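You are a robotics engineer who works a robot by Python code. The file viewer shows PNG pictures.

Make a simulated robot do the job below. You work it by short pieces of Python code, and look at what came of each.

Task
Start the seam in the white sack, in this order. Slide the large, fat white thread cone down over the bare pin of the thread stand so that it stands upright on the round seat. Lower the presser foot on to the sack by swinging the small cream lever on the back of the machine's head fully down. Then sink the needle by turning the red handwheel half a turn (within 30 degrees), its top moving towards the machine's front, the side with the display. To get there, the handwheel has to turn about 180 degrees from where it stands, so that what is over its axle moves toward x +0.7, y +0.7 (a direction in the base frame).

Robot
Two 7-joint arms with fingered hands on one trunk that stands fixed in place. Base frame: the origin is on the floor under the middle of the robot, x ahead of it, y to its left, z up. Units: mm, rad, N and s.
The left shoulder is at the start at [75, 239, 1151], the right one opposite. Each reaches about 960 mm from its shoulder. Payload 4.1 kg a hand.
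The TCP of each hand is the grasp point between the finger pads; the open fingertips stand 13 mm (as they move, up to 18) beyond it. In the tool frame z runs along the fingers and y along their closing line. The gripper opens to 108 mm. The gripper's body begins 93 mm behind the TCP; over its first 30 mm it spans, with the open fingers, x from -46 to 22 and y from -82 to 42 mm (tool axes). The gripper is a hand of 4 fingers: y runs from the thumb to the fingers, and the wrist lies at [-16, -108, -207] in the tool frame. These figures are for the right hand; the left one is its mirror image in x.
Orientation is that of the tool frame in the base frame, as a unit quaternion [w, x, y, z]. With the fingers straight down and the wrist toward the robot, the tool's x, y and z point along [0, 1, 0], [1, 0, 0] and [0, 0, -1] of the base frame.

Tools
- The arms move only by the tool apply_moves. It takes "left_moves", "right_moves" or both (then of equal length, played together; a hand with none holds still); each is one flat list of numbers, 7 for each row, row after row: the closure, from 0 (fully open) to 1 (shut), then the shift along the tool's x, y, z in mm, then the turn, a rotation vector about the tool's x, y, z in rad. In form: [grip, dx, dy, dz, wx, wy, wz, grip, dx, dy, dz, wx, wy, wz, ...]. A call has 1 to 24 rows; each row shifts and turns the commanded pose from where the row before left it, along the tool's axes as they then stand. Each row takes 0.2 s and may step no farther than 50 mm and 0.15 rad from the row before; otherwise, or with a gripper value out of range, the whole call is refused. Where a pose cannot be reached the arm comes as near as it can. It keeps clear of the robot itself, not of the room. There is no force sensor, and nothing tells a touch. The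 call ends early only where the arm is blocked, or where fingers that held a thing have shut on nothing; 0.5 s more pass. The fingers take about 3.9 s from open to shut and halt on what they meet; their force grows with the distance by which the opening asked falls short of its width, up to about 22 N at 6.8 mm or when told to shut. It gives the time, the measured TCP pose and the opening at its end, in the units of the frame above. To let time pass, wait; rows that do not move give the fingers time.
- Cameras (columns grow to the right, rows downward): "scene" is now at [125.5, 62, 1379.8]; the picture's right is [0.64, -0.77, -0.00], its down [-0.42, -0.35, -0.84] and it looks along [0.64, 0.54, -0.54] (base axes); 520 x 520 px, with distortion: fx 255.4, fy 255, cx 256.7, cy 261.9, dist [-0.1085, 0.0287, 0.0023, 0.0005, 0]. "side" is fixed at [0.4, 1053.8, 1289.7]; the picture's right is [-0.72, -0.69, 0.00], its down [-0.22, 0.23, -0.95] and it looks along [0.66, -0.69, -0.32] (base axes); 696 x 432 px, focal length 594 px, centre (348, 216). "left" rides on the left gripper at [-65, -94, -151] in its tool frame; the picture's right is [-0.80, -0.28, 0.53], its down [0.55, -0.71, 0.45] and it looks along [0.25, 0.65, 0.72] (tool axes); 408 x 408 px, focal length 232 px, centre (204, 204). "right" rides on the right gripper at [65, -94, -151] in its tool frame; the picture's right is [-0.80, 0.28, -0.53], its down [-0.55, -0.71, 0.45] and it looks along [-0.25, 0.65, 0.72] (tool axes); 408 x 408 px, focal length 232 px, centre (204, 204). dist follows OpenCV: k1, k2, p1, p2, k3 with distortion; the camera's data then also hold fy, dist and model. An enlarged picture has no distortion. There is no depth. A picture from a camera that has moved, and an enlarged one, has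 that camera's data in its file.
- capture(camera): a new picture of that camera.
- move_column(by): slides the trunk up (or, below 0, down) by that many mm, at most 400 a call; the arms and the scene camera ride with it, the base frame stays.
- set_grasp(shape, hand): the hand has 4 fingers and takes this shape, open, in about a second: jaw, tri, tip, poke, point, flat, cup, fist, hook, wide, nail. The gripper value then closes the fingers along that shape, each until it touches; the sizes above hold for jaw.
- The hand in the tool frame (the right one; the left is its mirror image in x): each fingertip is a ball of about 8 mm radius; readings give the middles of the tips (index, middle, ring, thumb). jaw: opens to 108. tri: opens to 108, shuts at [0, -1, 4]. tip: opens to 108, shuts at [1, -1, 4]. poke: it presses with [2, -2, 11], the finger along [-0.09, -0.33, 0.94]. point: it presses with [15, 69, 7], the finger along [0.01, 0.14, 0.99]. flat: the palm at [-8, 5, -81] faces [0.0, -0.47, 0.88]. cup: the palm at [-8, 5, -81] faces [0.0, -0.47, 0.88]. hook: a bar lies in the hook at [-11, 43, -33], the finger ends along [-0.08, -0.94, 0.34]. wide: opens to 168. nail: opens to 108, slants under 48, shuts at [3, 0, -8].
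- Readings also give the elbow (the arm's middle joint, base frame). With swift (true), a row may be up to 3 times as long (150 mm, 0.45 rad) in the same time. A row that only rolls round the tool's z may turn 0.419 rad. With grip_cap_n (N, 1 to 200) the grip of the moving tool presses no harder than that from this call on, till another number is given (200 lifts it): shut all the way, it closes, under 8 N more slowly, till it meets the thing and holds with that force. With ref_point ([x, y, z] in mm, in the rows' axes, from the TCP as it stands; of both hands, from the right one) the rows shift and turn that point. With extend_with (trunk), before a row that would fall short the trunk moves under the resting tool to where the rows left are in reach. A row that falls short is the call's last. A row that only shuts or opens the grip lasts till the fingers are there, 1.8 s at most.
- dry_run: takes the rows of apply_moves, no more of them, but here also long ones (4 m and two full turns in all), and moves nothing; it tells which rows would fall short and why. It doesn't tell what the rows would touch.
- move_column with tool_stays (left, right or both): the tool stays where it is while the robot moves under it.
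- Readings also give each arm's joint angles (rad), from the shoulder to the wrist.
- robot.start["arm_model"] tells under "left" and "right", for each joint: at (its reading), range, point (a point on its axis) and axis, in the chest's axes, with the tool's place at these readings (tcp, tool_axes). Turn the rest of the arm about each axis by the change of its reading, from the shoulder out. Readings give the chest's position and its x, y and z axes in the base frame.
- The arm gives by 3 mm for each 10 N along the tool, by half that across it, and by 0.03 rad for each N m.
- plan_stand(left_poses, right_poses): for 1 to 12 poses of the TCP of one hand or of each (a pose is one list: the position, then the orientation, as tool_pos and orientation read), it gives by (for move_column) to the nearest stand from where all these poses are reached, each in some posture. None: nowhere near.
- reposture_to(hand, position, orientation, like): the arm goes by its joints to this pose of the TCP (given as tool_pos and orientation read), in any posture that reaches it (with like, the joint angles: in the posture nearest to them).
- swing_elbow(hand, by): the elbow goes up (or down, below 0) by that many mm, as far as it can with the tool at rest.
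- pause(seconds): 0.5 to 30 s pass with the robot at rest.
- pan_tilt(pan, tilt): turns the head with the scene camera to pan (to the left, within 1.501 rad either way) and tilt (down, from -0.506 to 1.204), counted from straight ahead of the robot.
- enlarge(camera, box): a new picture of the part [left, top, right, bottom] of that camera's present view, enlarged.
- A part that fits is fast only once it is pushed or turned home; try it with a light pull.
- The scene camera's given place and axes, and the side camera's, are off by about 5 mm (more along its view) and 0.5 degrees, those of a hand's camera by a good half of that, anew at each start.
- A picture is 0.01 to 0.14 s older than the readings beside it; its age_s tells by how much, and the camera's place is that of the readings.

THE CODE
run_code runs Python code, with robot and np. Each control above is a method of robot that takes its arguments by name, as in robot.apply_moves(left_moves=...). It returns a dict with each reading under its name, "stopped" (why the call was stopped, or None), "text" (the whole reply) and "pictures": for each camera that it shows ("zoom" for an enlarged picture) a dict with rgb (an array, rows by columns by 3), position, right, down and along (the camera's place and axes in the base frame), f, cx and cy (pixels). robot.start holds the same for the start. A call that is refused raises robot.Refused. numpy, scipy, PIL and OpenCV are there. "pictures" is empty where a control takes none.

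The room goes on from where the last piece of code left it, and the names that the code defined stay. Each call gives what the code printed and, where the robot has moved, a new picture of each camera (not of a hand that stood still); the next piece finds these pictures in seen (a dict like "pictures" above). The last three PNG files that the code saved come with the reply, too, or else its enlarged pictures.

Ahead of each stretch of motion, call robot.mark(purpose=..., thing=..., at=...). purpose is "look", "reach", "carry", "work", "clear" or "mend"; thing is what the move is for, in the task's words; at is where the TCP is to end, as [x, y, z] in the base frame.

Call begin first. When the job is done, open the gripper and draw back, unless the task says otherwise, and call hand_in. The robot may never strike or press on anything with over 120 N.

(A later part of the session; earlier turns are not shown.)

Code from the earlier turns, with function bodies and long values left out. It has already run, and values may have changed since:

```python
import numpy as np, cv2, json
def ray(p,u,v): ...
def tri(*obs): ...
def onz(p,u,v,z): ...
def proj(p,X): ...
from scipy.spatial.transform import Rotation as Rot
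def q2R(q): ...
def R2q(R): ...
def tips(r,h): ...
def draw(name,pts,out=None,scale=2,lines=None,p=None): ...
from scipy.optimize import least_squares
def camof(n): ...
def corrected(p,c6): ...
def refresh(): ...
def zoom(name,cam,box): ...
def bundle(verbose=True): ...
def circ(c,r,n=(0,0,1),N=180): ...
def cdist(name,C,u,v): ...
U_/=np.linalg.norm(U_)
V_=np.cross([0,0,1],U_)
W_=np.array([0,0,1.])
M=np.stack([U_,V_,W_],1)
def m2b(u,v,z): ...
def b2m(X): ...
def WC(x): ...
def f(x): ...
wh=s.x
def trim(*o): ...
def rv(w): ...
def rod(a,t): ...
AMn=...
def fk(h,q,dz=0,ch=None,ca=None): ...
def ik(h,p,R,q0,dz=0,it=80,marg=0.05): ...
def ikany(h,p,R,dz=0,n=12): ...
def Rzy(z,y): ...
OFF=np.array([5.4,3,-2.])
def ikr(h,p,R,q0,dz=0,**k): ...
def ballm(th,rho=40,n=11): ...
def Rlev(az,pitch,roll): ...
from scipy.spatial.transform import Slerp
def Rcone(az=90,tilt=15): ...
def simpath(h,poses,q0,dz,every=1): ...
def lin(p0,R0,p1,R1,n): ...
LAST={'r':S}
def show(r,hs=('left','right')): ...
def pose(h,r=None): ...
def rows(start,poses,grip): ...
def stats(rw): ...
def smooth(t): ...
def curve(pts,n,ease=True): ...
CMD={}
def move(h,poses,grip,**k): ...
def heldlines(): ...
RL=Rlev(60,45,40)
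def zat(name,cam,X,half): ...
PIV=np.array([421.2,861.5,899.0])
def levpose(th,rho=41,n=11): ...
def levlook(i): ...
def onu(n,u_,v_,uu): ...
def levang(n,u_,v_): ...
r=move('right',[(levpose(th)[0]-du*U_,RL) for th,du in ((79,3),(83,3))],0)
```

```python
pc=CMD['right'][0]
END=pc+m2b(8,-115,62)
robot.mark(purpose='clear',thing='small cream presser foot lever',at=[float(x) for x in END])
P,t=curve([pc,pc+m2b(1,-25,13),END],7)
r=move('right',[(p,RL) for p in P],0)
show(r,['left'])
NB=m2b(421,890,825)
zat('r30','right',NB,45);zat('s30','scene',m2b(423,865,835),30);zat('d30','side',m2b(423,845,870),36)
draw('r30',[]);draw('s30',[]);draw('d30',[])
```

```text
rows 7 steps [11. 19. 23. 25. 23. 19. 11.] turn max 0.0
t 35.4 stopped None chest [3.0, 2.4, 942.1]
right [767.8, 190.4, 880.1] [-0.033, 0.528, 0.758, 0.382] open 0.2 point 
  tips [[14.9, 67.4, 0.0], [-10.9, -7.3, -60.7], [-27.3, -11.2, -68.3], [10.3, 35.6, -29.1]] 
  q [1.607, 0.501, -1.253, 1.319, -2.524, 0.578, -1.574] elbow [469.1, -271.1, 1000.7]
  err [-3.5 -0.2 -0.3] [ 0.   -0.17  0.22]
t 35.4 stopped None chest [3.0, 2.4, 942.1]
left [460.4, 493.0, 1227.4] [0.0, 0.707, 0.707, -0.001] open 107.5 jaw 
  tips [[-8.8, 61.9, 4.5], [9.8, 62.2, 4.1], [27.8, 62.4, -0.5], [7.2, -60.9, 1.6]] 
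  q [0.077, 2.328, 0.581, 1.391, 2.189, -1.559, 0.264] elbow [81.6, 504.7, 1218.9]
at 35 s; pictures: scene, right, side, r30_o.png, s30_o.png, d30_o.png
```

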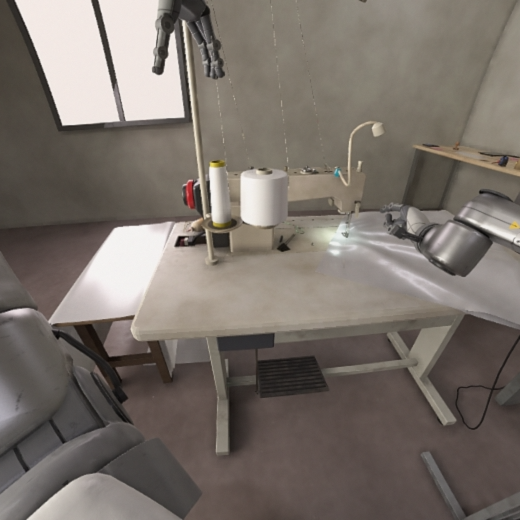

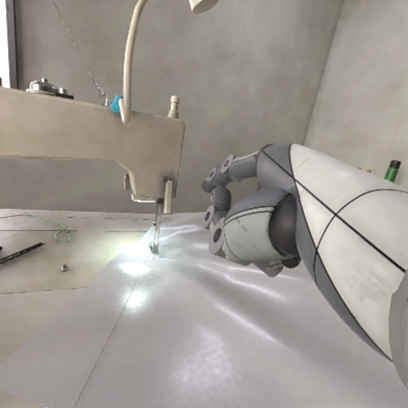

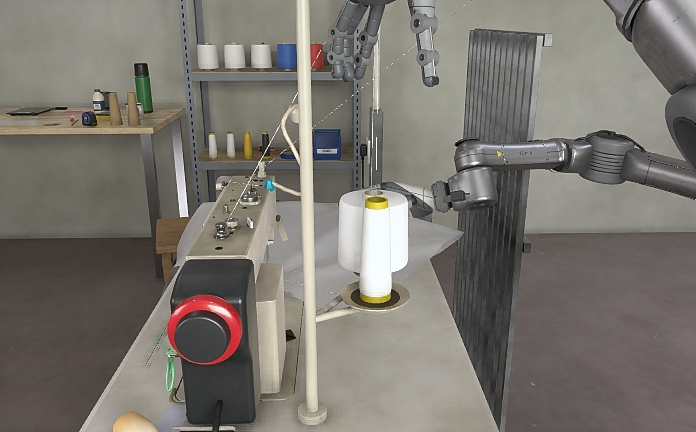

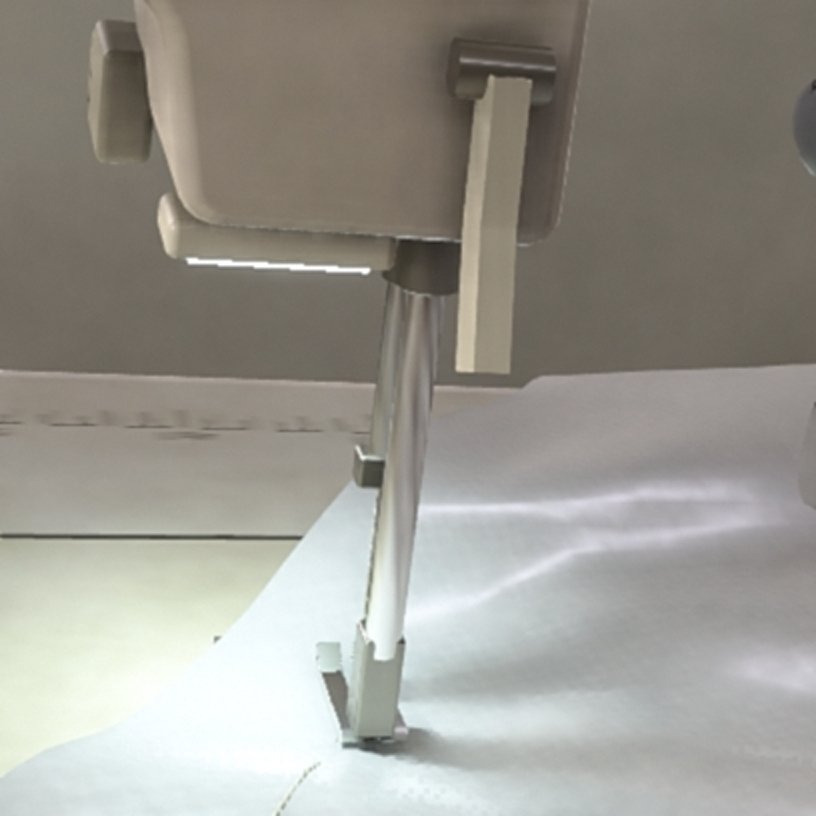

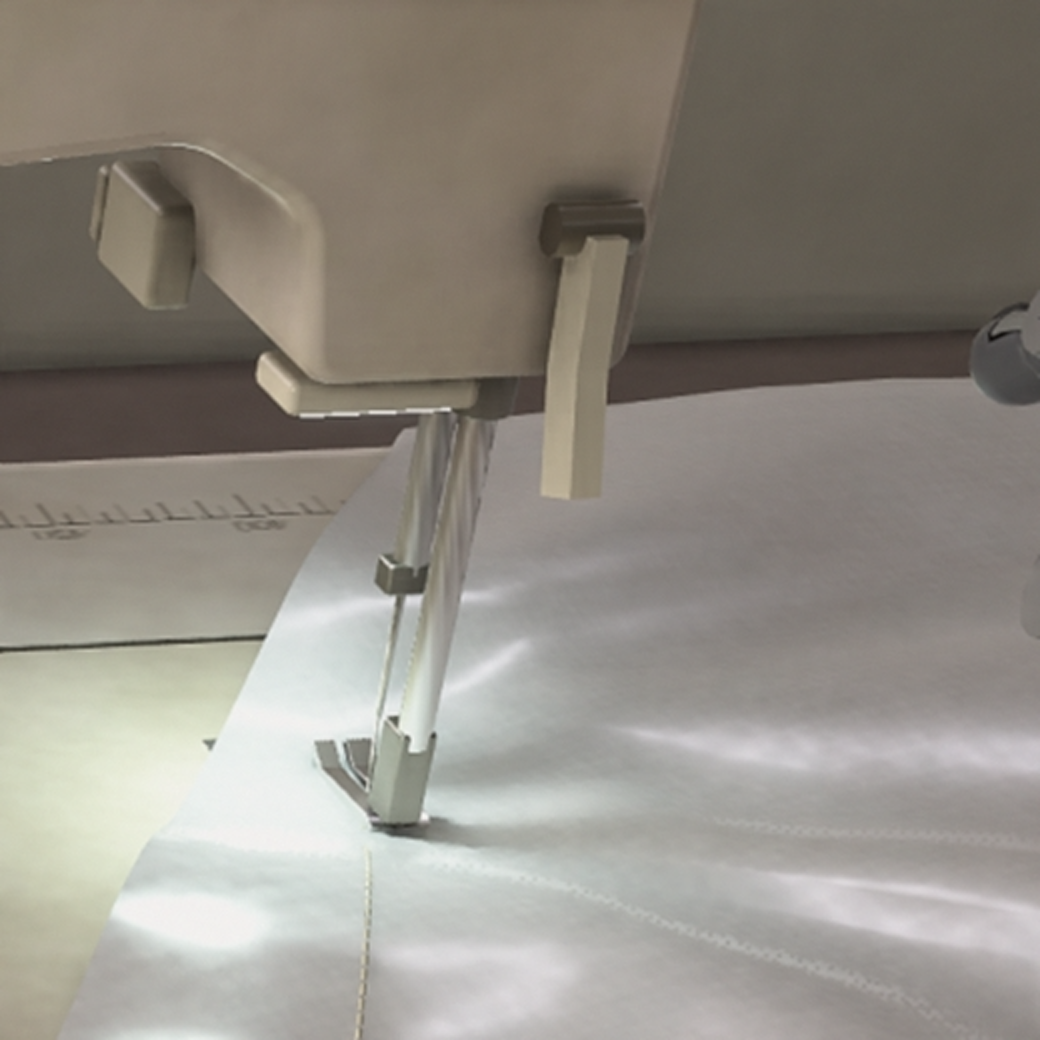

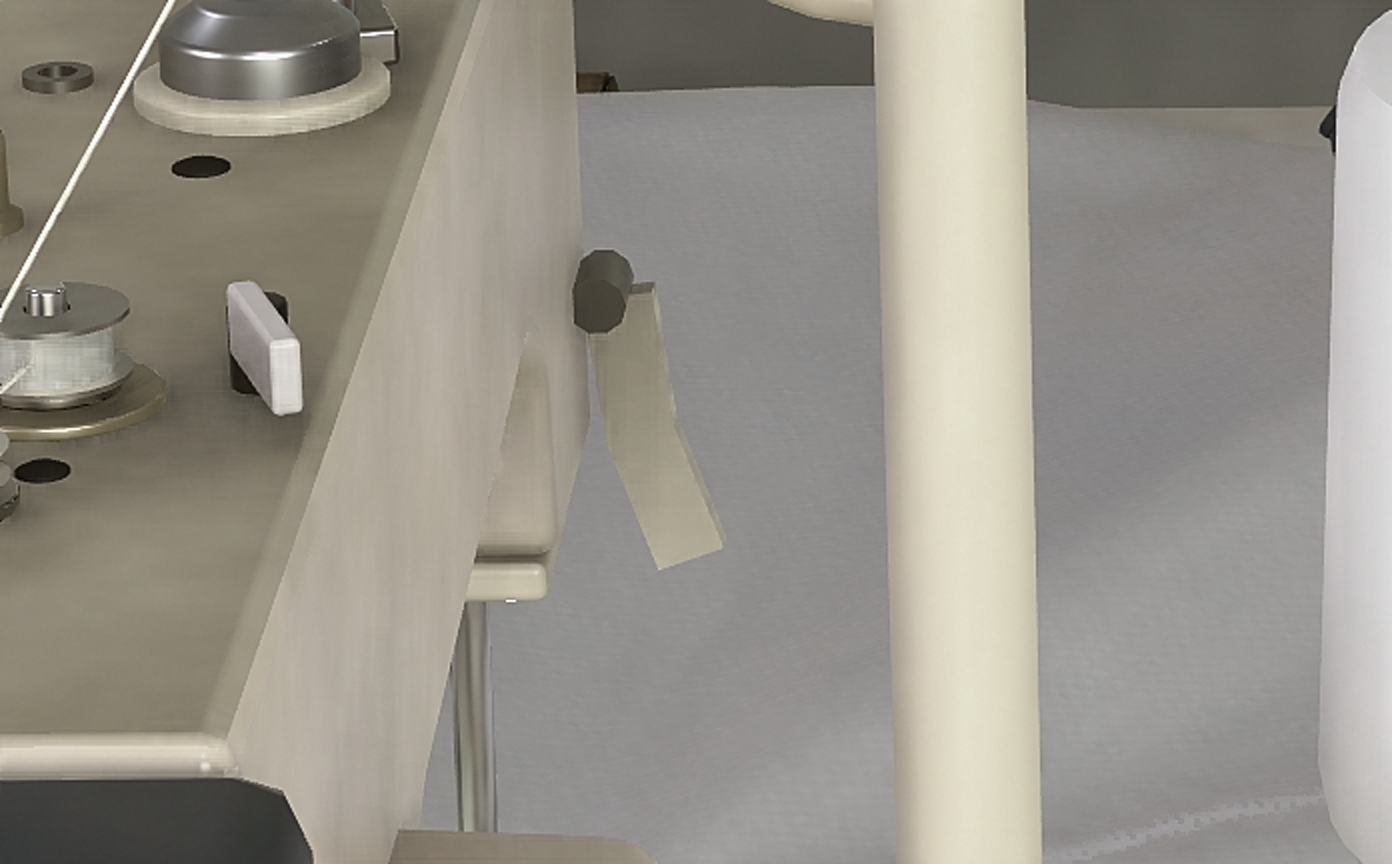

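```python
fr=[('d6',345,74),('d6',532,240),('d6',157,225),('d6',352,404),('d6',235,100),('d6',480,122),('s4',170,124),('s4',190,361),('s10',198,110),('s10',229,411),('s10',192,220)]
bk=[('d6',355,49),('d6',537,210),('d6',465,85),('s4',211,123),('s4',204,230),('s4',222,360),('s10',246,109),('s10',237,200),('s10',274,410)]
hb=[('d6',333,127),('d6',481,265),('d6',240,155),('s4',149,215),('s10',173,210),('s10',180,149),('s10',206,376)]
hf=[('d6',191,270),('d6',327,395),('d6',468,275),('s4',116,230),('s4',130,160),('s4',140,331),('s10',135,230),('s10',150,154),('s10',173,372)]
def f(x):
    C=WC(x);return [cdist(n,c,u,v) for c,o in zip(C,[fr,bk,hb,hf]) for n,u,v in o]
s=least_squares(f,wh+[0,1,-3,0,0,0,0,0,0]);print(s.x.round(1),s.fun.round(1));wh=s.x
AXT=np.array([6.,0,0])   # wheel axis in the tool frame
WAX=np.array([-93,wh[0],wh[1]])
def wpose(phi,back=0):
    a=np.radians(phi);R=Rzy(U_,np.cos(a)*W_+np.sin(a)*V_)
    return (M@WAX-back*U_-R@AXT,R)
pl,Rl=pose('left');print(b2m(pl))
PH0=10
def approach(n=22):
    pe,Re=wpose(PH0,42)
    P,t=curve([pl,m2b(-75,655,1222),m2b(-165,700,1165),m2b(-190,810,1035),m2b(-165,885,950),pe],n)
    sl=Slerp([0,1],Rot.from_matrix([Rl,Re]))
    return [(p,sl(float(np.clip((ti-0.12)/0.86,0,1))).as_matrix()) for p,ti in zip(P,t)]
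poses=approach()
turn=[wpose(PH0,20)]+[wpose(ph) for ph in range(PH0,PH0+181,10)]
simpath('left',poses+turn,LAST['r']['left_joint angles'],-208,2)
box=np.array([[x,y,z] for x in (-25,51) for y in (-70,78) for z in (-60,12)]+[[-65,-94,-151],[16,-108,-207]])
for p,R in poses:
    B=b2m(p+box@R.T);print(b2m(p).round(),'pole',np.hypot(B[:,0]+35,B[:,1]-777).min().round(),'umax',B[:,0].max().round(),end=' | ')
stats(rows((pl,Rl),poses,0))
d=robot.dry_run(left_moves=rows((pl,Rl),poses[1::2]+[wpose(ph) for ph in range(PH0,PH0+181,15)],0));print(d['text'])
```

```text
[ 906.1  925.8  -93.1   44.5  -79.   -99.3   33.4 -110.9   32.8] [ 1.3 -0.8 -0.2 -2.2  1.4 -1.2 -0.6  0.7 -1.1  1.2  1.6  1.6  0.1  0.8
  0.1  0.8 -0.5 -0.9  0.4  0.5  1.1 -0.7  0.5  0.2  0.2 -1.5  1.   0.7
 -0.5 -0.  -0.1 -0.2  1.   0.7 -1.4  0.8]
[ -23.62371805  674.1358023  1227.4       ]
0 [ 449.  496. 1227.] [ 0.13  2.3   0.57  1.42  2.17 -1.59  0.28] 0.0 0.0 elb [  77.  513. 1212.] wr [ 336.  510. 1436.]
2 [ 420.  508. 1224.] [ 0.25  2.22  0.54  1.48  2.12 -1.67  0.31] 0.0 0.0 elb [  65.  533. 1190.] wr [ 306.  522. 1433.]
4 [ 399.  535. 1214.] [ 0.44  2.05  0.52  1.55  2.01 -1.76  0.33] 0.0 0.0 elb [  68.  570. 1137.] wr [ 271.  559. 1414.]
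6 [ 383.  581. 1188.] [ 0.57  1.69  0.76  1.62  1.77 -1.96  0.33] 0.0 0.0 elb [ 126.  609. 1033.] wr [ 226.  629. 1361.]
8 [ 380.  624. 1153.] [ 0.45  1.5   1.04  1.63  1.7  -1.94  0.22] 0.0 0.0 elb [143. 617. 960.] wr [ 199.  697. 1289.]
10 [ 396.  661. 1109.] [ 0.46  1.3   1.17  1.61  1.64 -1.88  0.07] 0.0 0.0 elb [171. 608. 892.] wr [ 199.  758. 1200.]
12 [ 423.  693. 1061.] [ 0.49  1.13  1.25  1.53  1.64 -1.81 -0.12] 0.0 0.0 elb [199. 588. 840.] wr [ 221.  809. 1102.]
14 [ 451.  716. 1017.] [ 0.53  1.02  1.32  1.39  1.67 -1.77 -0.32] 0.0 0.0 elb [222. 569. 810.] wr [ 253.  847. 1010.]
16 [481. 735. 979.] [ 0.58  0.98  1.37  1.16  1.72 -1.76 -0.54] 0.0 0.0 elb [240. 558. 804.] wr [297. 874. 928.]
18 [510. 742. 950.] [ 0.64  0.98  1.41  0.92  1.76 -1.78 -0.73] 0.1 0.0 elb [252. 555. 813.] wr [342. 883. 865.]
20 [534. 735. 932.] [ 0.68  0.98  1.44  0.74  1.78 -1.8  -0.87] 0.0 0.0 elb [262. 554. 822.] wr [380. 877. 825.]
22 [557. 716. 927.] [ 0.7   0.91  1.41  0.82  1.77 -1.77 -0.86] 0.0 0.0 elb [279. 537. 807.] wr [404. 857. 819.]
24 [572. 702. 928.] [ 0.69  0.79  1.38  1.05  1.72 -1.64 -0.63] 0.0 0.0 elb [293. 509. 773.] wr [405. 830. 823.]
26 [572. 703. 930.] [ 0.63  0.71  1.32  1.3   1.59 -1.48 -0.2 ] 0.0 0.0 elb [288. 489. 741.] wr [380. 806. 838.]
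28 [573. 704. 931.] [ 0.58  0.68  1.24  1.46  1.42 -1.4   0.24] 0.0 0.0 elb [278. 484. 725.] wr [361. 787. 865.]
30 [575. 705. 932.] [ 0.55  0.7   1.16  1.55  1.25 -1.43  0.67] 0.0 0.0 elb [269. 490. 725.] wr [350. 775. 899.]
32 [576. 707. 932.] [ 0.54  0.76  1.09  1.57  1.13 -1.55  1.05] 0.0 0.0 elb [264. 505. 738.] wr [347. 773. 937.]
34 [578. 708. 931.] [ 0.57  0.83  1.03  1.51  1.08 -1.71  1.37] 0.0 0.0 elb [265. 522. 764.] wr [354. 780. 973.]
36 [579. 709. 930.] [ 0.62  0.92  0.96  1.4   1.08 -1.88  1.64] 0.0 0.0 elb [270. 539. 798.] wr [ 369.  795. 1004.]
38 [580. 710. 928.] [ 0.62  1.06  0.82  1.22  1.24 -1.96  1.92] 0.0 0.0 elb [253. 564. 837.] wr [ 391.  816. 1026.]
40 [580. 710. 926.] [ 0.65  1.25  0.55  0.96  1.54 -1.96  2.14] 0.0 0.0 elb [232. 588. 896.] wr [ 417.  842. 1036.]
41 [580. 710. 925.] [ 0.75  1.35  0.27  0.76  1.73 -1.96  2.18] 0.0 0.0 elb [232. 592. 939.] wr [ 430.  856. 1036.]
[ -34.  669. 1227.] pole 27.0 umax 39.0 | [ -47.  662. 1226.] pole 25.0 umax 26.0 | [ -63.  656. 1224.] pole 31.0 umax 10.0 | [ -79.  655. 1221.] pole 39.0 umax -6.0 | [ -96.  660. 1214.] pole 47.0 umax -22.0 | [-118.  669. 1203.] pole 60.0 umax -42.0 | [-140.  681. 1188.] pole 71.0 umax -65.0 | [-160.  695. 1171.] pole 73.0 umax -85.0 | [-173.  710. 1153.] pole 77.0 umax -99.0 | [-182.  728. 1132.] pole 81.0 umax -111.0 | [-188.  748. 1109.] pole 86.0 umax -120.0 | [-191.  769. 1085.] pole 92.0 umax -127.0 | [-191.  789. 1061.] pole 101.0 umax -133.0 | [-190.  807. 1038.] pole 110.0 umax -138.0 | [-189.  825. 1017.] pole 119.0 umax -143.0 | [-185.  843.  997.] pole 129.0 umax -146.0 | [-180.  860.  979.] pole 138.0 umax -148.0 | [-173.  874.  963.] pole 145.0 umax -147.0 | [-165.  885.  950.] pole 142.0 umax -144.0 | [-154.  892.  940.] pole 135.0 umax -138.0 | [-143.  897.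  932.] pole 128.0 umax -131.0 | [-135.  900.  927.] pole 123.0 umax -123.0 | rows 22 steps [11. 15. 17. 16. 20. 26. 30. 30. 27. 29. 31. 32. 31. 29. 27. 27. 26. 22.
 19. 16. 14. 10.] turn max 0.116
every row is in reach
left fingertips at the last pose, as now bent (base frame): [[582.0, 705.0, 865.0], [569.0, 692.0, 867.0], [553.0, 682.0, 870.0], [584.0, 710.0, 988.0]]
at 35 s; pictures: scene, side
```

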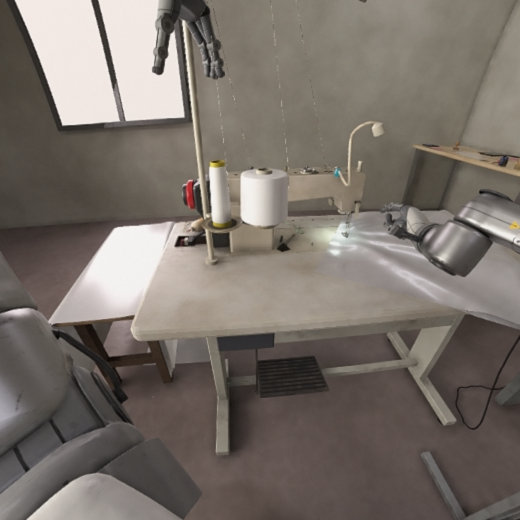

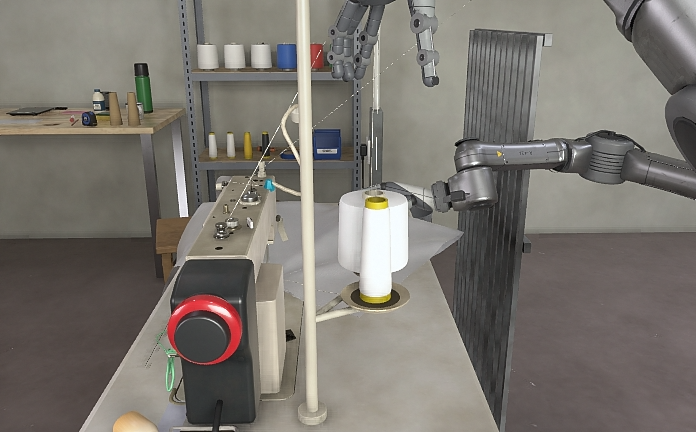

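```python
print({k:v for k,v in d.items() if k not in('pictures',)})
def jac(h,q,dz):
    pp,RR,pts,ax=fk(h,q,dz);return np.vstack([np.cross(ax,pp-pts).T/300,ax.T]),pts
def selfmotion(h,p,R,q,dz,step=0.06,N=80):
    m=AMn[h];out=[]
    for sg in (1,-1):
        qq=q.copy();prev=None;seq=[]
        for k in range(N):
            J,pts=jac(h,qq,dz);n=np.linalg.svd(J)[2][-1]
            if prev is None: n=n*sg*np.sign(n[0] or 1)
            elif n@prev<0:n=-n
            prev=n;q2,ep,er=ikr(h,p,R,qq+step*n,dz,marg=-1)
            if (q2<m['lo']+.03).any() or (q2>m['hi']-.03).any():break
            qq=q2;seq.append(qq)
        out=(seq[::-1]+[q]) if sg==1 else out+seq
    return out
def tabclear(pts):
    # least distance of upper arm and forearm centre line to the table slab
    S_=np.vstack([np.linspace(pts[2],pts[3],12),np.linspace(pts[3],pts[4],5),np.linspace(pts[4],pts[5],10)]);B=b2m(S_)
    dd=np.stack([np.maximum(-190-B[:,0],0),np.maximum(518-B[:,1],0),np.maximum(B[:,2]-757,0)+np.maximum(720-B[:,2],0)],1)
    return np.linalg.norm(dd,axis=1).min()
for dz in (-208,-130,-60):
    print('dz',dz)
    for ph in (10,20,40,70,100,130,160,180,190):
        p,R=wpose(ph);q,ep,er=ikr('left',p,R,np.array([0.4,0.9,0.9,1.3,1.6,-1.3,(ph-60)/57]),dz)
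        if ep>1: print(ph,'no');continue
        Q=selfmotion('left',p,R,q,dz)
        sel=[Q[0],Q[len(Q)//4],Q[len(Q)//2],Q[3*len(Q)//4],Q[-1]]
        print(ph,' | '.join(f"{b2m(fk('left',x,dz)[2][3]).round().astype(int).tolist()} c{tabclear(fk('left',x,dz)[2]):.0f} q5 {x[4]:.1f} q6 {x[5]:.2f}" for x in sel))
```

```text
{'stopped': None, 'text': 'every row is in reach\nleft fingertips at the last pose, as now bent (base frame): [[582.0, 705.0, 865.0], [569.0, 692.0, 867.0], [553.0, 682.0, 870.0], [584.0, 710.0, 988.0]]', 'every row is in reach': '', 'left fingertips at the last pose, as now bent (base frame)': [[582.0, 705.0, 865.0], [569.0, 692.0, 867.0], [553.0, 682.0, 870.0], [584.0, 710.0, 988.0]]}
dz -208
10 [-127, 596, 840] c78 q5 1.3 q6 -1.97 | [-159, 579, 801] c44 q5 1.7 q6 -1.77 | [-207, 563, 789] c36 q5 2.1 q6 -1.59 | [-251, 554, 803] c76 q5 2.4 q6 -1.48 | [-279, 553, 834] c113 q5 2.8 q6 -1.45
20 [-97, 597, 842] c80 q5 1.2 q6 -1.97 | [-133, 575, 786] c29 q5 1.6 q6 -1.73 | [-195, 552, 761] c6 q5 2.0 q6 -1.49 | [-257, 537, 774] c64 q5 2.4 q6 -1.32 | [-299, 533, 812] c115 q5 2.8 q6 -1.26
40 [-58, 598, 854] c94 q5 1.0 q6 -1.96 | [-103, 567, 768] c11 q5 1.4 q6 -1.65 | [-192, 532, 728] c2 q5 1.8 q6 -1.30 | [-284, 508, 750] c88 q5 2.3 q6 -1.02 | [-340, 502, 806] c138 q5 2.8 q6 -0.92
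70 [-28, 598, 877] c120 q5 0.6 q6 -1.96 | [-91, 560, 757] c0 q5 1.1 q6 -1.63 | [-237, 507, 716] c48 q5 1.6 q6 -1.10 | [-354, 478, 783] c161 q5 2.1 q6 -0.68 | [-395, 475, 868] c167 q5 2.8 q6 -0.57
100 [-36, 595, 856] c99 q5 0.5 q6 -1.97 | [-140, 555, 749] c0 q5 1.0 q6 -1.64 | [-307, 498, 757] c111 q5 1.5 q6 -1.07 | [-402, 470, 873] c211 q5 2.1 q6 -0.60 | [-408, 471, 969] c211 q5 2.8 q6 -0.48
130 [-125, 583, 804] c47 q5 0.8 q6 -1.97 | [-251, 543, 780] c61 q5 1.3 q6 -1.59 | [-362, 502, 850] c182 q5 1.7 q6 -1.13 | [-397, 483, 964] c258 q5 2.3 q6 -0.79 | [-378, 484, 1041] c258 q5 2.8 q6 -0.71
160 [-218, 579, 838] c85 q5 1.2 q6 -1.96 | [-337, 534, 906] c193 q5 1.9 q6 -1.46 | [-351, 516, 1019] c271 q5 2.5 q6 -1.17 | [-338, 516, 1054] c289 q5 2.7 q6 -1.13 | [-329, 518, 1072] c291 q5 2.8 q6 -1.12
180 [-249, 581, 895] c149 q5 1.5 q6 -1.97 | [-303, 558, 946] c204 q5 2.0 q6 -1.69 | [-310, 550, 1002] c246 q5 2.4 q6 -1.54 | [-300, 549, 1036] c268 q5 2.6 q6 -1.49 | [-285, 551, 1060] c283 q5 2.8 q6 -1.48
190 [-251, 584, 936] c182 q5 1.7 q6 -1.98 | [-274, 573, 970] c213 q5 2.1 q6 -1.82 | [-276, 569, 1002] c238 q5 2.4 q6 -1.74 | [-266, 570, 1027] c255 q5 2.6 q6 -1.70 | [-250, 573, 1046] c269 q5 2.8 q6 -1.70
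dz -130
10 [-167, 585, 899] c111 q5 1.3 q6 -1.97 | [-231, 562, 882] c124 q5 2.3 q6 -1.69 | [-232, 583, 950] c128 q5 2.4 q6 -1.81 | [-242, 580, 952] c128 q5 1.4 q6 -1.87 | [-226, 584, 945] c128 q5 0.5 q6 -1.97
20 [-125, 585, 887] c102 q5 1.2 q6 -1.97 | [-154, 563, 844] c80 q5 1.6 q6 -1.77 | [-205, 543, 829] c74 q5 2.0 q6 -1.57 | [-254, 535, 846] c110 q5 2.4 q6 -1.44 | [-280, 538, 877] c130 q5 2.8 q6 -1.42
40 [-75, 588, 897] c111 q5 1.0 q6 -1.97 | [-111, 553, 821] c64 q5 1.4 q6 -1.69 | [-191, 517, 786] c29 q5 1.9 q6 -1.36 | [-274, 499, 807] c100 q5 2.3 q6 -1.12 | [-323, 500, 854] c138 q5 2.8 q6 -1.04
70 [-36, 593, 926] c146 q5 0.6 q6 -1.97 | [-84, 546, 812] c55 q5 1.1 q6 -1.66 | [-208, 493, 764] c30 q5 1.6 q6 -1.18 | [-329, 466, 815] c155 q5 2.1 q6 -0.77 | [-381, 472, 897] c167 q5 2.8 q6 -0.64
100 [-26, 593, 935] c178 q5 0.3 q6 -1.98 | [-101, 545, 809] c52 q5 0.9 q6 -1.71 | [-270, 484, 786] c92 q5 1.5 q6 -1.14 | [-388, 462, 895] c211 q5 2.0 q6 -0.62 | [-406, 474, 995] c211 q5 2.8 q6 -0.49
130 [-99, 571, 854] c97 q5 0.7 q6 -1.96 | [-216, 529, 812] c61 q5 1.2 q6 -1.63 | [-346, 491, 871] c193 q5 1.7 q6 -1.13 | [-397, 481, 985] c258 q5 2.2 q6 -0.76 | [-384, 492, 1074] c258 q5 2.8 q6 -0.65
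160 [-198, 566, 869] c112 q5 1.1 q6 -1.96 | [-306, 533, 900] c183 q5 1.6 q6 -1.57 | [-360, 517, 996] c280 q5 2.1 q6 -1.21 | [-352, 520, 1075] c291 q5 2.6 q6 -1.06 | [-338, 525, 1105] c291 q5 2.8 q6 -1.04
180 [-238, 573, 919] c169 q5 1.4 q6 -1.97 | [-300, 554, 962] c229 q5 1.9 q6 -1.68 | [-320, 548, 1025] c284 q5 2.3 q6 -1.48 | [-311, 551, 1070] c301 q5 2.6 q6 -1.41 | [-295, 556, 1097] c301 q5 2.8 q6 -1.38
190 [-246, 579, 956] c207 q5 1.6 q6 -1.96 | [-280, 569, 991] c246 q5 2.0 q6 -1.78 | [-288, 567, 1034] c282 q5 2.3 q6 -1.65 | [-279, 570, 1064] c301 q5 2.6 q6 -1.60 | [-263, 575, 1085] c301 q5 2.8 q6 -1.59
dz -60
10 no
20 [-226, 569, 965] c130 q5 1.7 q6 -1.80 | [-227, 566, 959] c130 q5 1.9 q6 -1.76 | [-221, 560, 939] c130 q5 2.0 q6 -1.74 | [-207, 561, 932] c128 q5 1.8 q6 -1.78 | [-196, 566, 937] c126 q5 1.5 q6 -1.84
40 [-102, 582, 948] c127 q5 0.9 q6 -1.97 | [-124, 548, 884] c107 q5 1.4 q6 -1.74 | [-187, 515, 852] c93 q5 1.9 q6 -1.46 | [-258, 500, 867] c131 q5 2.3 q6 -1.25 | [-299, 506, 908] c138 q5 2.8 q6 -1.19
70 [-56, 595, 995] c162 q5 0.4 q6 -1.97 | [-75, 545, 882] c125 q5 1.0 q6 -1.73 | [-183, 485, 819] c67 q5 1.6 q6 -1.27 | [-307, 460, 857] c161 q5 2.2 q6 -0.86 | [-362, 472, 933] c167 q5 2.8 q6 -0.74
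100 [-104, 612, 1138] c211 q5 -0.7 q6 -1.74 | [-34, 591, 992] c202 q5 0.2 q6 -1.94 | [-136, 509, 835] c78 q5 1.1 q6 -1.54 | [-338, 455, 881] c197 q5 1.8 q6 -0.81 | [-396, 476, 1018] c211 q5 2.8 q6 -0.52
130 [-62, 575, 938] c181 q5 0.4 q6 -1.97 | [-163, 526, 859] c102 q5 1.0 q6 -1.71 | [-314, 482, 889] c184 q5 1.5 q6 -1.19 | [-389, 479, 1008] c258 q5 2.1 q6 -0.75 | [-381, 500, 1102] c258 q5 2.8 q6 -0.63
160 [-171, 558, 911] c154 q5 0.9 q6 -1.96 | [-271, 528, 919] c181 q5 1.4 q6 -1.64 | [-347, 514, 999] c287 q5 2.0 q6 -1.26 | [-355, 522, 1089] c291 q5 2.5 q6 -1.04 | [-337, 533, 1135] c291 q5 2.8 q6 -0.99
180 [-215, 568, 953] c198 q5 1.2 q6 -1.97 | [-283, 551, 983] c244 q5 1.7 q6 -1.70 | [-315, 547, 1044] c301 q5 2.2 q6 -1.47 | [-310, 554, 1096] c301 q5 2.5 q6 -1.36 | [-293, 563, 1128] c301 q5 2.8 q6 -1.33
190 [-229, 576, 989] c235 q5 1.4 q6 -1.96 | [-271, 567, 1019] c274 q5 1.8 q6 -1.76 | [-283, 568, 1062] c301 q5 2.2 q6 -1.62 | [-274, 574, 1096] c301 q5 2.6 q6 -1.56 | [-255, 582, 1117] c301 q5 2.8 q6 -1.55
at 35 s; pictures: none, as the robot has not moved
```

```python
QS=[[1.88,0.613,-1.136,1.41,-1.838,1.613,-1.965],[1.358,0.037,-0.979,1.356,-2.754,0.771,-0.962],[1.339,0.295,-0.937,1.651,-2.611,0.859,-0.981],[1.868,0.105,-0.771,1.141,-2.258,0.942,-1.145],[1.714,0.106,-0.944,1.325,-2.457,0.878,-0.918],[1.593,0.419,-0.937,1.581,-2.32,0.845,-1.0],[1.689,0.23,-1.356,0.764,-2.178,0.323,-1.892],[1.641,0.178,-1.356,0.698,-2.255,0.269,-1.859],[1.646,0.103,-1.429,0.543,-2.037,0.182,-2.025],[1.607,0.501,-1.253,1.319,-2.524,0.578,-1.574]]
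for a,b in zip(QS[:-1],QS[1:]):
    pa,Ra,_,_=fk('right',a,-208);pb,Rb,ptb,_=fk('right',b,-208);q=np.array(a)
    for p,R in lin(pa,Ra,pb,Rb,12): q,_,_=ik('right',p,R,q,-208)
    print((np.array(b)-q).round(2),(ptb[3]-fk('right',q,-208)[2][3]).round())
def start_posture(ph,q5,dz=-208,back=42):
    p,R=wpose(ph,back);q,ep,er=ikr('left',p,R,np.array([0.4,0.9,0.9,1.3,1.6,-1.3,(ph-60)/57]),dz)
    Q=selfmotion('left',p,R,q,dz,0.04);return min(Q,key=lambda x:abs(x[4]-q5))
for ph0 in (10,15):
  for q5 in (2.5,2.65,2.8):
    q=start_posture(ph0,q5);print(ph0,q5,q.round(2));out=[]
    for ph,(p,R) in [(-1,wpose(ph0,20))]+[(ph,wpose(ph)) for ph in range(ph0,ph0+181,5)]:
        q,ep,er=ikr('left',p,R,q,-208);pts=fk('left',q,-208)[2]
        if (ph-ph0) in (0,10,20,30,45,60,90,120,150,180): out.append(f"{ph}:{b2m(pts[3]).round().astype(int).tolist()} c{tabclear(pts):.0f} q5 {q[4]:.2f} q6 {q[5]:.2f} e{ep:.0f}")
    print('   '+'\n   '.join(out))
```

```text
[-0.02 -0.01  0.03  0.   -0.    0.01 -0.04] [-2.  1. -9.]
[ 0.  0. -0.  0.  0. -0.  0.] [ 0. -0.  1.]
[ 0.02  0.02 -0.04 -0.    0.03 -0.02  0.02] [-1. -3.  8.]
[ 0.04  0.02 -0.05 -0.    0.02 -0.03  0.05] [-0. -3. 14.]
[ 0.  0. -0. -0.  0. -0.  0.] [-0. -0.  1.]
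[-0.01 -0.    0.01  0.   -0.    0.   -0.01] [ 0. -0. -2.]
[ 0.  0. -0. -0.  0. -0.  0.] [-0.  0.  0.]
[-0. -0.  0. -0.  0.  0. -0.] [ 0. -0. -0.]
[ 0.03  0.01 -0.04  0.   -0.   -0.01  0.05] [-1.  1.  9.]
10 2.5 [ 0.46  1.14  0.82  0.57  2.49 -1.6  -1.09]
   10:[-258, 553, 809] c84 q5 2.52 q6 -1.47 e0
   20:[-279, 534, 789] c88 q5 2.56 q6 -1.28 e0
   30:[-301, 517, 781] c106 q5 2.59 q6 -1.10 e0
   40:[-325, 502, 785] c130 q5 2.62 q6 -0.94 e0
   55:[-363, 485, 811] c150 q5 2.67 q6 -0.73 e0
   70:[-393, 475, 859] c167 q5 2.74 q6 -0.57 e0
   100:[-408, 471, 970] c211 q5 2.81 q6 -0.48 e0
   130:[-378, 484, 1042] c258 q5 2.81 q6 -0.71 e0
   160:[-353, 516, 1010] c267 q5 2.47 q6 -1.18 e0
   190:[-276, 571, 983] c223 q5 2.18 q6 -1.78 e0
10 2.65 [ 0.45  1.19  0.67  0.52  2.65 -1.6  -1.15]
   10:[-272, 552, 823] c102 q5 2.69 q6 -1.46 e0
   20:[-296, 533, 808] c110 q5 2.76 q6 -1.26 e0
   30:[-320, 516, 805] c130 q5 2.81 q6 -1.08 e0
   40:[-341, 502, 808] c138 q5 2.81 q6 -0.92 e0
   55:[-371, 486, 828] c150 q5 2.81 q6 -0.72 e0
   70:[-395, 475, 868] c167 q5 2.81 q6 -0.57 e0
   100:[-408, 471, 970] c211 q5 2.81 q6 -0.48 e0
   130:[-378, 484, 1042] c258 q5 2.81 q6 -0.71 e0
   160:[-353, 516, 1010] c267 q5 2.47 q6 -1.18 e0
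   190:[-276, 571, 983] c223 q5 2.18 q6 -1.78 e0
10 2.8 [ 0.45  1.23  0.51  0.46  2.8  -1.61 -1.2 ]
   10:[-279, 553, 834] c113 q5 2.81 q6 -1.45 e0
   20:[-300, 533, 813] c116 q5 2.81 q6 -1.26 e0
   30:[-321, 516, 806] c130 q5 2.81 q6 -1.08 e0
   40:[-341, 502, 808] c138 q5 2.81 q6 -0.92 e0
   55:[-371, 486, 828] c150 q5 2.81 q6 -0.72 e0
   70:[-395, 475, 868] c167 q5 2.81 q6 -0.57 e0
   100:[-408, 471, 970] c211 q5 2.81 q6 -0.48 e0
   130:[-378, 484, 1042] c258 q5 2.81 q6 -0.71 e0
   160:[-353, 516, 1010] c267 q5 2.47 q6 -1.18 e0
   190:[-276, 571, 983] c223 q5 2.18 q6 -1.78 e0
15 2.5 [ 0.38  1.1   0.83  0.71  2.51 -1.49 -0.99]
   15:[-266, 543, 795] c81 q5 2.51 q6 -1.38 e0
   25:[-286, 526, 781] c92 q5 2.55 q6 -1.19 e0
   35:[-309, 510, 778] c114 q5 2.57 q6 -1.02 e0
   45:[-334, 496, 786] c140 q5 2.59 q6 -0.87 e0
   60:[-372, 481, 820] c155 q5 2.65 q6 -0.67 e0
   75:[-399, 473, 874] c174 q5 2.72 q6 -0.53 e0
   105:[-405, 472, 986] c219 q5 2.81 q6 -0.50 e0
   135:[-372, 487, 1047] c265 q5 2.81 q6 -0.77 e0
   165:[-346, 524, 1001] c258 q5 2.42 q6 -1.28 e0
   195:[-252, 582, 988] c223 q5 2.10 q6 -1.89 e0
15 2.65 [ 0.36  1.15  0.72  0.67  2.64 -1.48 -1.04]
   15:[-279, 542, 807] c97 q5 2.66 q6 -1.36 e0
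   25:[-302, 524, 797] c111 q5 2.71 q6 -1.17 e0
   35:[-326, 509, 798] c133 q5 2.75 q6 -1.00 e0
   45:[-350, 496, 810] c142 q5 2.79 q6 -0.85 e0
   60:[-380, 482, 840] c155 q5 2.81 q6 -0.66 e0
   75:[-401, 473, 884] c174 q5 2.81 q6 -0.53 e0
   105:[-405, 472, 986] c219 q5 2.81 q6 -0.50 e0
   135:[-372, 487, 1047] c265 q5 2.81 q6 -0.77 e0
   165:[-346, 524, 1001] c258 q5 2.42 q6 -1.28 e0
   195:[-252, 582, 988] c223 q5 2.10 q6 -1.89 e0
15 2.8 [ 0.34  1.2   0.57  0.62  2.81 -1.48 -1.11]
   15:[-290, 542, 822] c112 q5 2.81 q6 -1.35 e0
   25:[-310, 524, 808] c122 q5 2.81 q6 -1.17 e0
   35:[-331, 509, 805] c135 q5 2.81 q6 -1.00 e0
   45:[-351, 496, 812] c142 q5 2.81 q6 -0.85 e0
   60:[-380, 482, 840] c155 q5 2.81 q6 -0.66 e0
   75:[-401, 473, 884] c174 q5 2.81 q6 -0.53 e0
   105:[-405, 472, 986] c219 q5 2.81 q6 -0.50 e0
   135:[-372, 487, 1047] c265 q5 2.81 q6 -0.77 e0
   165:[-346, 524, 1001] c258 q5 2.42 q6 -1.28 e0
   195:[-252, 582, 988] c223 q5 2.10 q6 -1.89 e0
at 35 s; pictures: none, as the robot has not moved
```

```python
PH0=15
qS=np.array(LAST['r']['left_joint angles']);qE=start_posture(PH0,2.7)
def fkr(h,q,dz=-208):
    p,R,pts,_=fk(h,q,dz);return p+OFF,R
print(fkr('left',qS)[0],pl)
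def report(poses,q0,every=2):
    q=np.array(q0);pp,RR=fkr('left',q)
    for i,(p,R) in enumerate(poses):
        for a,b in lin(pp,RR,p,R,2): q,ep,er=ikr('left',a,b,q,-208)
        pp,RR=p,R
        B=b2m(p+box@R.T);pts=fk('left',q,-208)[2]
        if i%every==every-1 or i==len(poses)-1: print(i,b2m(p).round(),'pole',np.hypot(B[:,0]+35,B[:,1]-777).min().round(),'umax',B[:,0].max().round(),q.round(2),'elb',b2m(pts[3]).round(),'c',round(tabclear(pts)),round(ep,1))
    return q
poses=[fkr('left',qS+(qE-qS)*t) for t in np.linspace(0,1,21)[1:]]
print(qE.round(2));report(poses,qS)
qV=qS.copy()
for p,R in lin(pl,Rl,m2b(-100,660,1222),Rl,6): qV,_,_=ikr('left',p,R,qV,-208)
poses=[fkr('left',qV+(qE-qV)*t) for t in np.linspace(0,1,21)[1:]]
print(qV.round(2));report(poses,qV)
```

```text
[ 461.90345951  493.35682856 1229.0221515 ] [ 460.4  493.  1227.4]
[ 0.35  1.17  0.67  0.65  2.7  -1.48 -1.06]
1 [ -49.  697. 1221.] pole 13.0 umax 29.0 [ 0.09  2.21  0.61  1.32  2.23 -1.56  0.14] elb [-320.  438. 1186.] c 346 0.0
3 [ -74.  721. 1209.] pole 28.0 umax 6.0 [ 0.11  2.09  0.64  1.24  2.28 -1.55  0.01] elb [-337.  458. 1150.] c 334 0.0
5 [ -96.  745. 1191.] pole 18.0 umax -17.0 [ 0.12  1.98  0.66  1.17  2.33 -1.54 -0.13] elb [-349.  475. 1113.] c 319 0.0
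7 [-116.  769. 1168.] pole 6.0 umax -41.0 [ 0.13  1.87  0.66  1.09  2.41 -1.52 -0.28] elb [-356.  489. 1077.] c 303 0.0
9 [-132.  794. 1139.] pole 34.0 umax -63.0 [ 0.17  1.77  0.63  1.01  2.48 -1.51 -0.42] elb [-359.  503. 1040.] c 283 0.0
11 [-143.  818. 1106.] pole 63.0 umax -84.0 [ 0.23  1.64  0.63  0.94  2.52 -1.5  -0.54] elb [-355.  517.  995.] c 255 0.0
13 [-150.  842. 1068.] pole 90.0 umax -102.0 [ 0.27  1.51  0.65  0.88  2.54 -1.5  -0.66] elb [-345.  530.  950.] c 223 0.0
15 [-151.  864. 1025.] pole 114.0 umax -114.0 [ 0.31  1.38  0.69  0.81  2.55 -1.5  -0.78] elb [-329.  539.  905.] c 187 0.0
17 [-146.  883.  978.] pole 128.0 umax -121.0 [ 0.34  1.25  0.73  0.75  2.57 -1.49 -0.9 ] elb [-309.  545.  863.] c 149 0.0
19 [-135.  900.  927.] pole 120.0 umax -123.0 [ 0.37  1.13  0.77  0.68  2.59 -1.48 -1.02] elb [-284.  546.  823.] c 109 0.0
[ 0.34  2.15  0.52  1.47  2.07 -1.76  0.28]
1 [-106.  683. 1205.] pole 37.0 umax -27.0 [ 0.34  2.05  0.54  1.39  2.13 -1.73  0.15] elb [-351.  455. 1139.] c 330 0.0
3 [-111.  707. 1187.] pole 31.0 umax -30.0 [ 0.34  1.95  0.56  1.31  2.19 -1.7   0.01] elb [-354.  475. 1108.] c 316 0.0
5 [-115.  731. 1166.] pole 38.0 umax -35.0 [ 0.35  1.85  0.56  1.23  2.25 -1.68 -0.12] elb [-354.  493. 1075.] c 299 0.0
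7 [-120.  756. 1143.] pole 24.0 umax -44.0 [ 0.39  1.74  0.57  1.15  2.29 -1.66 -0.24] elb [-350.  512. 1037.] c 277 0.0
9 [-124.  781. 1118.] pole 20.0 umax -55.0 [ 0.41  1.62  0.62  1.08  2.31 -1.65 -0.35] elb [-341.  529.  996.] c 249 0.0
11 [-127.  807. 1089.] pole 39.0 umax -67.0 [ 0.42  1.5   0.68  1.01  2.32 -1.63 -0.46] elb [-329.  541.  956.] c 219 0.0
13 [-130.  832. 1056.] pole 65.0 umax -78.0 [ 0.42  1.38  0.74  0.94  2.34 -1.61 -0.58] elb [-316.  549.  917.] c 187 0.0
15 [-133.  856. 1019.] pole 94.0 umax -92.0 [ 0.42  1.27  0.81  0.87  2.35 -1.58 -0.7 ] elb [-300.  553.  879.] c 155 0.0
17 [-135.  879.  976.] pole 118.0 umax -107.0 [ 0.42  1.17  0.87  0.8   2.36 -1.55 -0.82] elb [-284.  553.  843.] c 121 0.0
19 [-135.  900.  927.] pole 120.0 umax -123.0 [ 0.42  1.06  0.94  0.74  2.38 -1.51 -0.94] elb [-266.  549.  808.] c 88 0.0
at 35 s; pictures: none, as the robot has not moved
```

```python
SPH=np.array([[-9,62,4,10],[10,62,4,10],[28,62,0,10],[-11,60,-20,13],[32,60,-22,13],[-12,55,-45,14],[12,58,-45,14],[36,52,-48,14],[-10,33,-88,15],[12,35,-90,15],[36,28,-90,15],[7,-61,2,11],[7,-58,-22,14],[5,-54,-50,17],[0,-42,-90,20],[12,-10,-115,38],[14,-45,-135,38],[16,-75,-163,48],[16,-108,-207,60],[-65,-94,-151,28]],float)
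def segd(P,a,b):
    a=np.array(a,float);b=np.array(b,float);t=np.clip((P-a)@(b-a)/((b-a)@(b-a)),0,1);return np.linalg.norm(P-a-t[:,None]*(b-a),axis=1)
def boxd(P,lo,hi): return np.linalg.norm(np.maximum(np.array(lo)-P,0)+np.maximum(P-np.array(hi),0),axis=1)
def clear(p,R):
    P=b2m(p+SPH[:,:3]@R.T);r=SPH[:,3]
    stand=min((segd(P,[-35,777,757],[-35,777,1410])-r-10).min(),(segd(P,[-35,777,1382],[15,678,1382])-r-8).min(),(segd(P,[10,689,915],[10,689,1050])-r-25).min())
    mach=min((boxd(P,[-77,852,757],[440,965,985])-r).min(),(boxd(P,[-113,872,892],[-77,940,960])-r).min())
    return stand,mach
print(clear(pl,Rl))
N=22;tt=np.linspace(0,1,N+1)[1:];tt=0.35*tt+0.65*smooth(tt)
pe,Re=wpose(PH0,42)
slL=Slerp([0,1],Rot.from_matrix([Rl,Re]));RB=slL(tt).as_matrix()
def mk(x):
    x=x.reshape(2,3,3);Bs=np.stack([np.sin(np.pi*k*tt) for k in (1,2,3)],1)
    P=pl+np.outer(tt,pe-pl)+Bs@x[0]*100;Rr=Rot.from_rotvec(Bs@x[1]).as_matrix()@RB
    return list(zip(P,Rr))
def cost(x):
    ps=mk(x);q=qS.copy();res=[];pp,RR=pl,Rl
    for i,(p,R) in enumerate(ps):
        q1,ep,er=ikr('left',p,R,q,-208,it=3,marg=-1)
        st,ma=clear(p,R);need=min(45,33+3*i)
        res+=list((p-pp)/25)+list(Rot.from_matrix(R@RR.T).as_rotvec()/0.1)+[max(need-st,0)/3,max((35 if i<N-4 else 15)-ma,0)/3,max(abs(q1[5])-1.85,0)*30,max(q1[4]-2.76,0)*30,max(q1[1]-2.42,0)*30,max(0.55-q1[3],0)*20]
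        q=q1;pp,RR=p,R
    res.append((q[4]-2.72)*40)
    return np.array(res)
x0=np.zeros((2,3,3));x0[0,0]=m2b(-.7,-.2,.5)
sol=least_squares(cost,x0.ravel(),diff_step=None,max_nfev=25,jac=lambda x:np.stack([(cost(x+0.004*e)-cost(x-0.004*e))/0.008 for e in np.eye(18)],1))
print(sol.cost,sol.x.round(2))
APP=mk(sol.x);qA=report(APP,qS)
print([tuple(int(c) for c in clear(p,R)) for p,R in APP]);stats(rows((pl,Rl),APP,0))
```

```text
(np.float64(17.291393232353165), np.float64(257.8407972451501))
21.011967428506395 [-0.74  0.35  0.6  -0.31 -0.14  0.01 -0.18 -0.29  0.04  0.07  0.12 -0.41
 -0.05 -0.   -0.1   0.02 -0.   -0.04]
1 [ -41.  657. 1224.] pole 38.0 umax 37.0 [ 0.19  2.21  0.59  1.46  2.19 -1.6   0.22] elb [-328.  428. 1188.] c 347 0.0
3 [ -67.  639. 1218.] pole 55.0 umax 15.0 [ 0.33  2.05  0.64  1.49  2.21 -1.69  0.16] elb [-351.  454. 1139.] c 329 0.0
5 [-101.  645. 1205.] pole 59.0 umax -18.0 [ 0.41  1.88  0.69  1.43  2.24 -1.8   0.06] elb [-357.  484. 1088.] c 306 0.0
7 [-135.  692. 1183.] pole 38.0 umax -56.0 [ 0.43  1.8   0.66  1.23  2.28 -1.83 -0.13] elb [-353.  500. 1062.] c 291 0.0
9 [-159.  763. 1151.] pole 53.0 umax -84.0 [ 0.72  1.82  0.18  0.91  2.41 -1.79 -0.42] elb [-342.  507. 1069.] c 293 0.0
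11 [-164.  814. 1115.] pole 69.0 umax -95.0 [ 0.71  1.72  0.21  0.77  2.39 -1.73 -0.55] elb [-329.  528. 1041.] c 273 0.0
13 [-153.  829. 1075.] pole 76.0 umax -94.0 [ 0.19  1.67  0.51  0.86  2.64 -1.52 -0.69] elb [-357.  515. 1002.] c 261 0.0
15 [-141.  836. 1032.] pole 80.0 umax -93.0 [ 0.02  1.5   0.67  0.99  2.72 -1.37 -0.78] elb [-371.  508.  936.] c 231 0.0
17 [-135.  854.  989.] pole 99.0 umax -101.0 [ 0.09  1.34  0.67  0.98  2.74 -1.33 -0.89] elb [-356.  514.  876.] c 188 0.0
19 [-134.  881.  952.] pole 113.0 umax -114.0 [ 0.22  1.22  0.65  0.83  2.74 -1.38 -0.99] elb [-322.  529.  841.] c 146 0.0
21 [-135.  900.  927.] pole 120.0 umax -123.0 [ 0.35  1.17  0.66  0.65  2.71 -1.47 -1.07] elb [-291.  546.  833.] c 120 0.0
[(27, 261), (36, 265), (46, 271), (57, 275), (63, 276), (61, 270), (53, 255), (44, 232), (44, 208), (49, 186), (60, 169), (71, 152), (76, 127), (77, 103), (76, 81), (78, 62), (85, 47), (95, 34), (108, 23), (119, 15), (124, 16), (129, 19)]
rows 22 steps [10. 14. 16. 17. 17. 20. 28. 36. 41. 41. 35. 28. 23. 22. 22. 23. 24. 24.
 24. 22. 18. 13.] turn max 0.109
at 35 s; pictures: none, as the robot has not moved
```

```python
def cost2(y):
    x=np.zeros((2,3,3));x[:,:2]=y.reshape(2,2,3)
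    ps=mk(x.ravel());q=qS.copy();res=[];pp,RR=pl,Rl
    for i,(p,R) in enumerate(ps):
        q1,ep,er=ikr('left',p,R,q,-208,it=3,marg=-1)
        st,ma=clear(p,R);need=min(38,22+4*i)
        res+=list((p-pp)/25)+list((q1-q)/0.06)+[max(need-st,0)/2,max((35 if i<N-4 else 19)-ma,0)/2,max(abs(q1[5])-1.85,0)*30,max(q1[4]-2.76,0)*30,max(0.55-q1[3],0)*20]
        q=q1;pp,RR=p,R
    res.append((q[4]-2.72)*25)
    return np.array(res)
y0=sol.x.reshape(2,3,3)[:,:2].ravel()
sol2=least_squares(cost2,y0,max_nfev=25,jac=lambda x:np.stack([(cost2(x+0.004*e)-cost2(x-0.004*e))/0.008 for e in np.eye(12)],1))
x=np.zeros((2,3,3));x[:,:2]=sol2.x.reshape(2,2,3)
APP=mk(x.ravel());qA=report(APP,qS)
print([tuple(int(c) for c in clear(p,R)) for p,R in APP]);stats(rows((pl,Rl),APP,0))
print(robot.dry_run(left_moves=rows((pl,Rl),APP,0))['text'])
print(robot.dry_run(left_moves=rows((pl,Rl),APP[1::2]+[wpose(ph) for ph in range(PH0,PH0+181,15)],0))['text'])
print(robot.dry_run(left_moves=rows((pl,Rl),APP[3::3]+[wpose(ph) for ph in range(PH0,PH0+181,15)]+[wpose(195,30),wpose(195,50)],0))['text'])
```

```text
1 [ -33.  669. 1221.] pole 36.0 umax 44.0 [ 0.1   2.26  0.61  1.4   2.23 -1.59  0.17] elb [-313.  426. 1201.] c 352 0.0
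3 [ -48.  661. 1210.] pole 42.0 umax 33.0 [ 0.12  2.18  0.65  1.36  2.32 -1.64  0.03] elb [-326.  441. 1178.] c 343 0.0
5 [ -69.  658. 1196.] pole 45.0 umax 14.0 [ 0.11  2.09  0.69  1.29  2.44 -1.71 -0.13] elb [-337.  457. 1151.] c 334 0.0
7 [ -94.  665. 1177.] pole 40.0 umax -14.0 [ 0.1   1.99  0.71  1.21  2.55 -1.77 -0.28] elb [-347.  472. 1120.] c 322 0.0
9 [-120.  689. 1153.] pole 39.0 umax -40.0 [ 0.1   1.88  0.71  1.11  2.62 -1.8  -0.43] elb [-356.  487. 1082.] c 305 0.0
11 [-143.  728. 1120.] pole 31.0 umax -66.0 [ 0.12  1.76  0.67  1.    2.67 -1.77 -0.58] elb [-361.  501. 1038.] c 283 0.0
13 [-155.  773. 1079.] pole 70.0 umax -88.0 [ 0.19  1.62  0.63  0.9   2.68 -1.72 -0.71] elb [-358.  517.  987.] c 252 0.0
15 [-156.  817. 1034.] pole 82.0 umax -104.0 [ 0.24  1.47  0.63  0.82  2.68 -1.64 -0.82] elb [-346.  530.  933.] c 213 0.0
17 [-150.  854.  989.] pole 108.0 umax -114.0 [ 0.27  1.34  0.64  0.77  2.69 -1.56 -0.91] elb [-328.  537.  885.] c 174 0.0
19 [-141.  882.  952.] pole 121.0 umax -120.0 [ 0.31  1.23  0.66  0.71  2.7  -1.5  -1.  ] elb [-308.  542.  850.] c 141 0.0
21 [-135.  900.  927.] pole 120.0 umax -123.0 [ 0.35  1.16  0.67  0.65  2.69 -1.48 -1.06] elb [-291.  546.  832.] c 119 0.0
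[(23, 256), (27, 255), (30, 254), (34, 253), (37, 252), (39, 250), (40, 246), (40, 240), (39, 231), (37, 218), (37, 201), (37, 179), (46, 156), (56, 131), (67, 103), (78, 79), (91, 60), (104, 44), (116, 30), (126, 21), (127, 18), (129, 19)]
rows 22 steps [ 5.  7.  9. 11. 12. 13. 15. 17. 20. 23. 26. 29. 31. 32. 32. 31. 30. 28.
 26. 22. 18. 13.] turn max 0.122
every row is in reach
left fingertips at the last pose, as now bent (base frame): [[550.0, 733.0, 990.0], [563.0, 746.0, 987.0], [573.0, 761.0, 982.0], [537.0, 723.0, 868.0]]
every row is in reach
left fingertips at the last pose, as now bent (base frame): [[578.0, 701.0, 865.0], [565.0, 688.0, 869.0], [550.0, 679.0, 873.0], [588.0, 714.0, 987.0]]
left hand would fall short: row 21, 22 (row 21: joint 6 at its end (1 is at the shoulder); short by 11.0 mm and 0.0 rad; no clear posture reaches the last pose from here; it does with the tool turned by [0.087, 0.087, 0.506] rad about the base axes; with extend_with the robot looks for a place from which the rows are in reach)
left fingertips at the last pose, as now bent (base frame): [[543.0, 737.0, 865.0], [530.0, 723.0, 869.0], [515.0, 714.0, 874.0], [553.0, 749.0, 987.0]]
at 35 s; pictures: scene, side
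```

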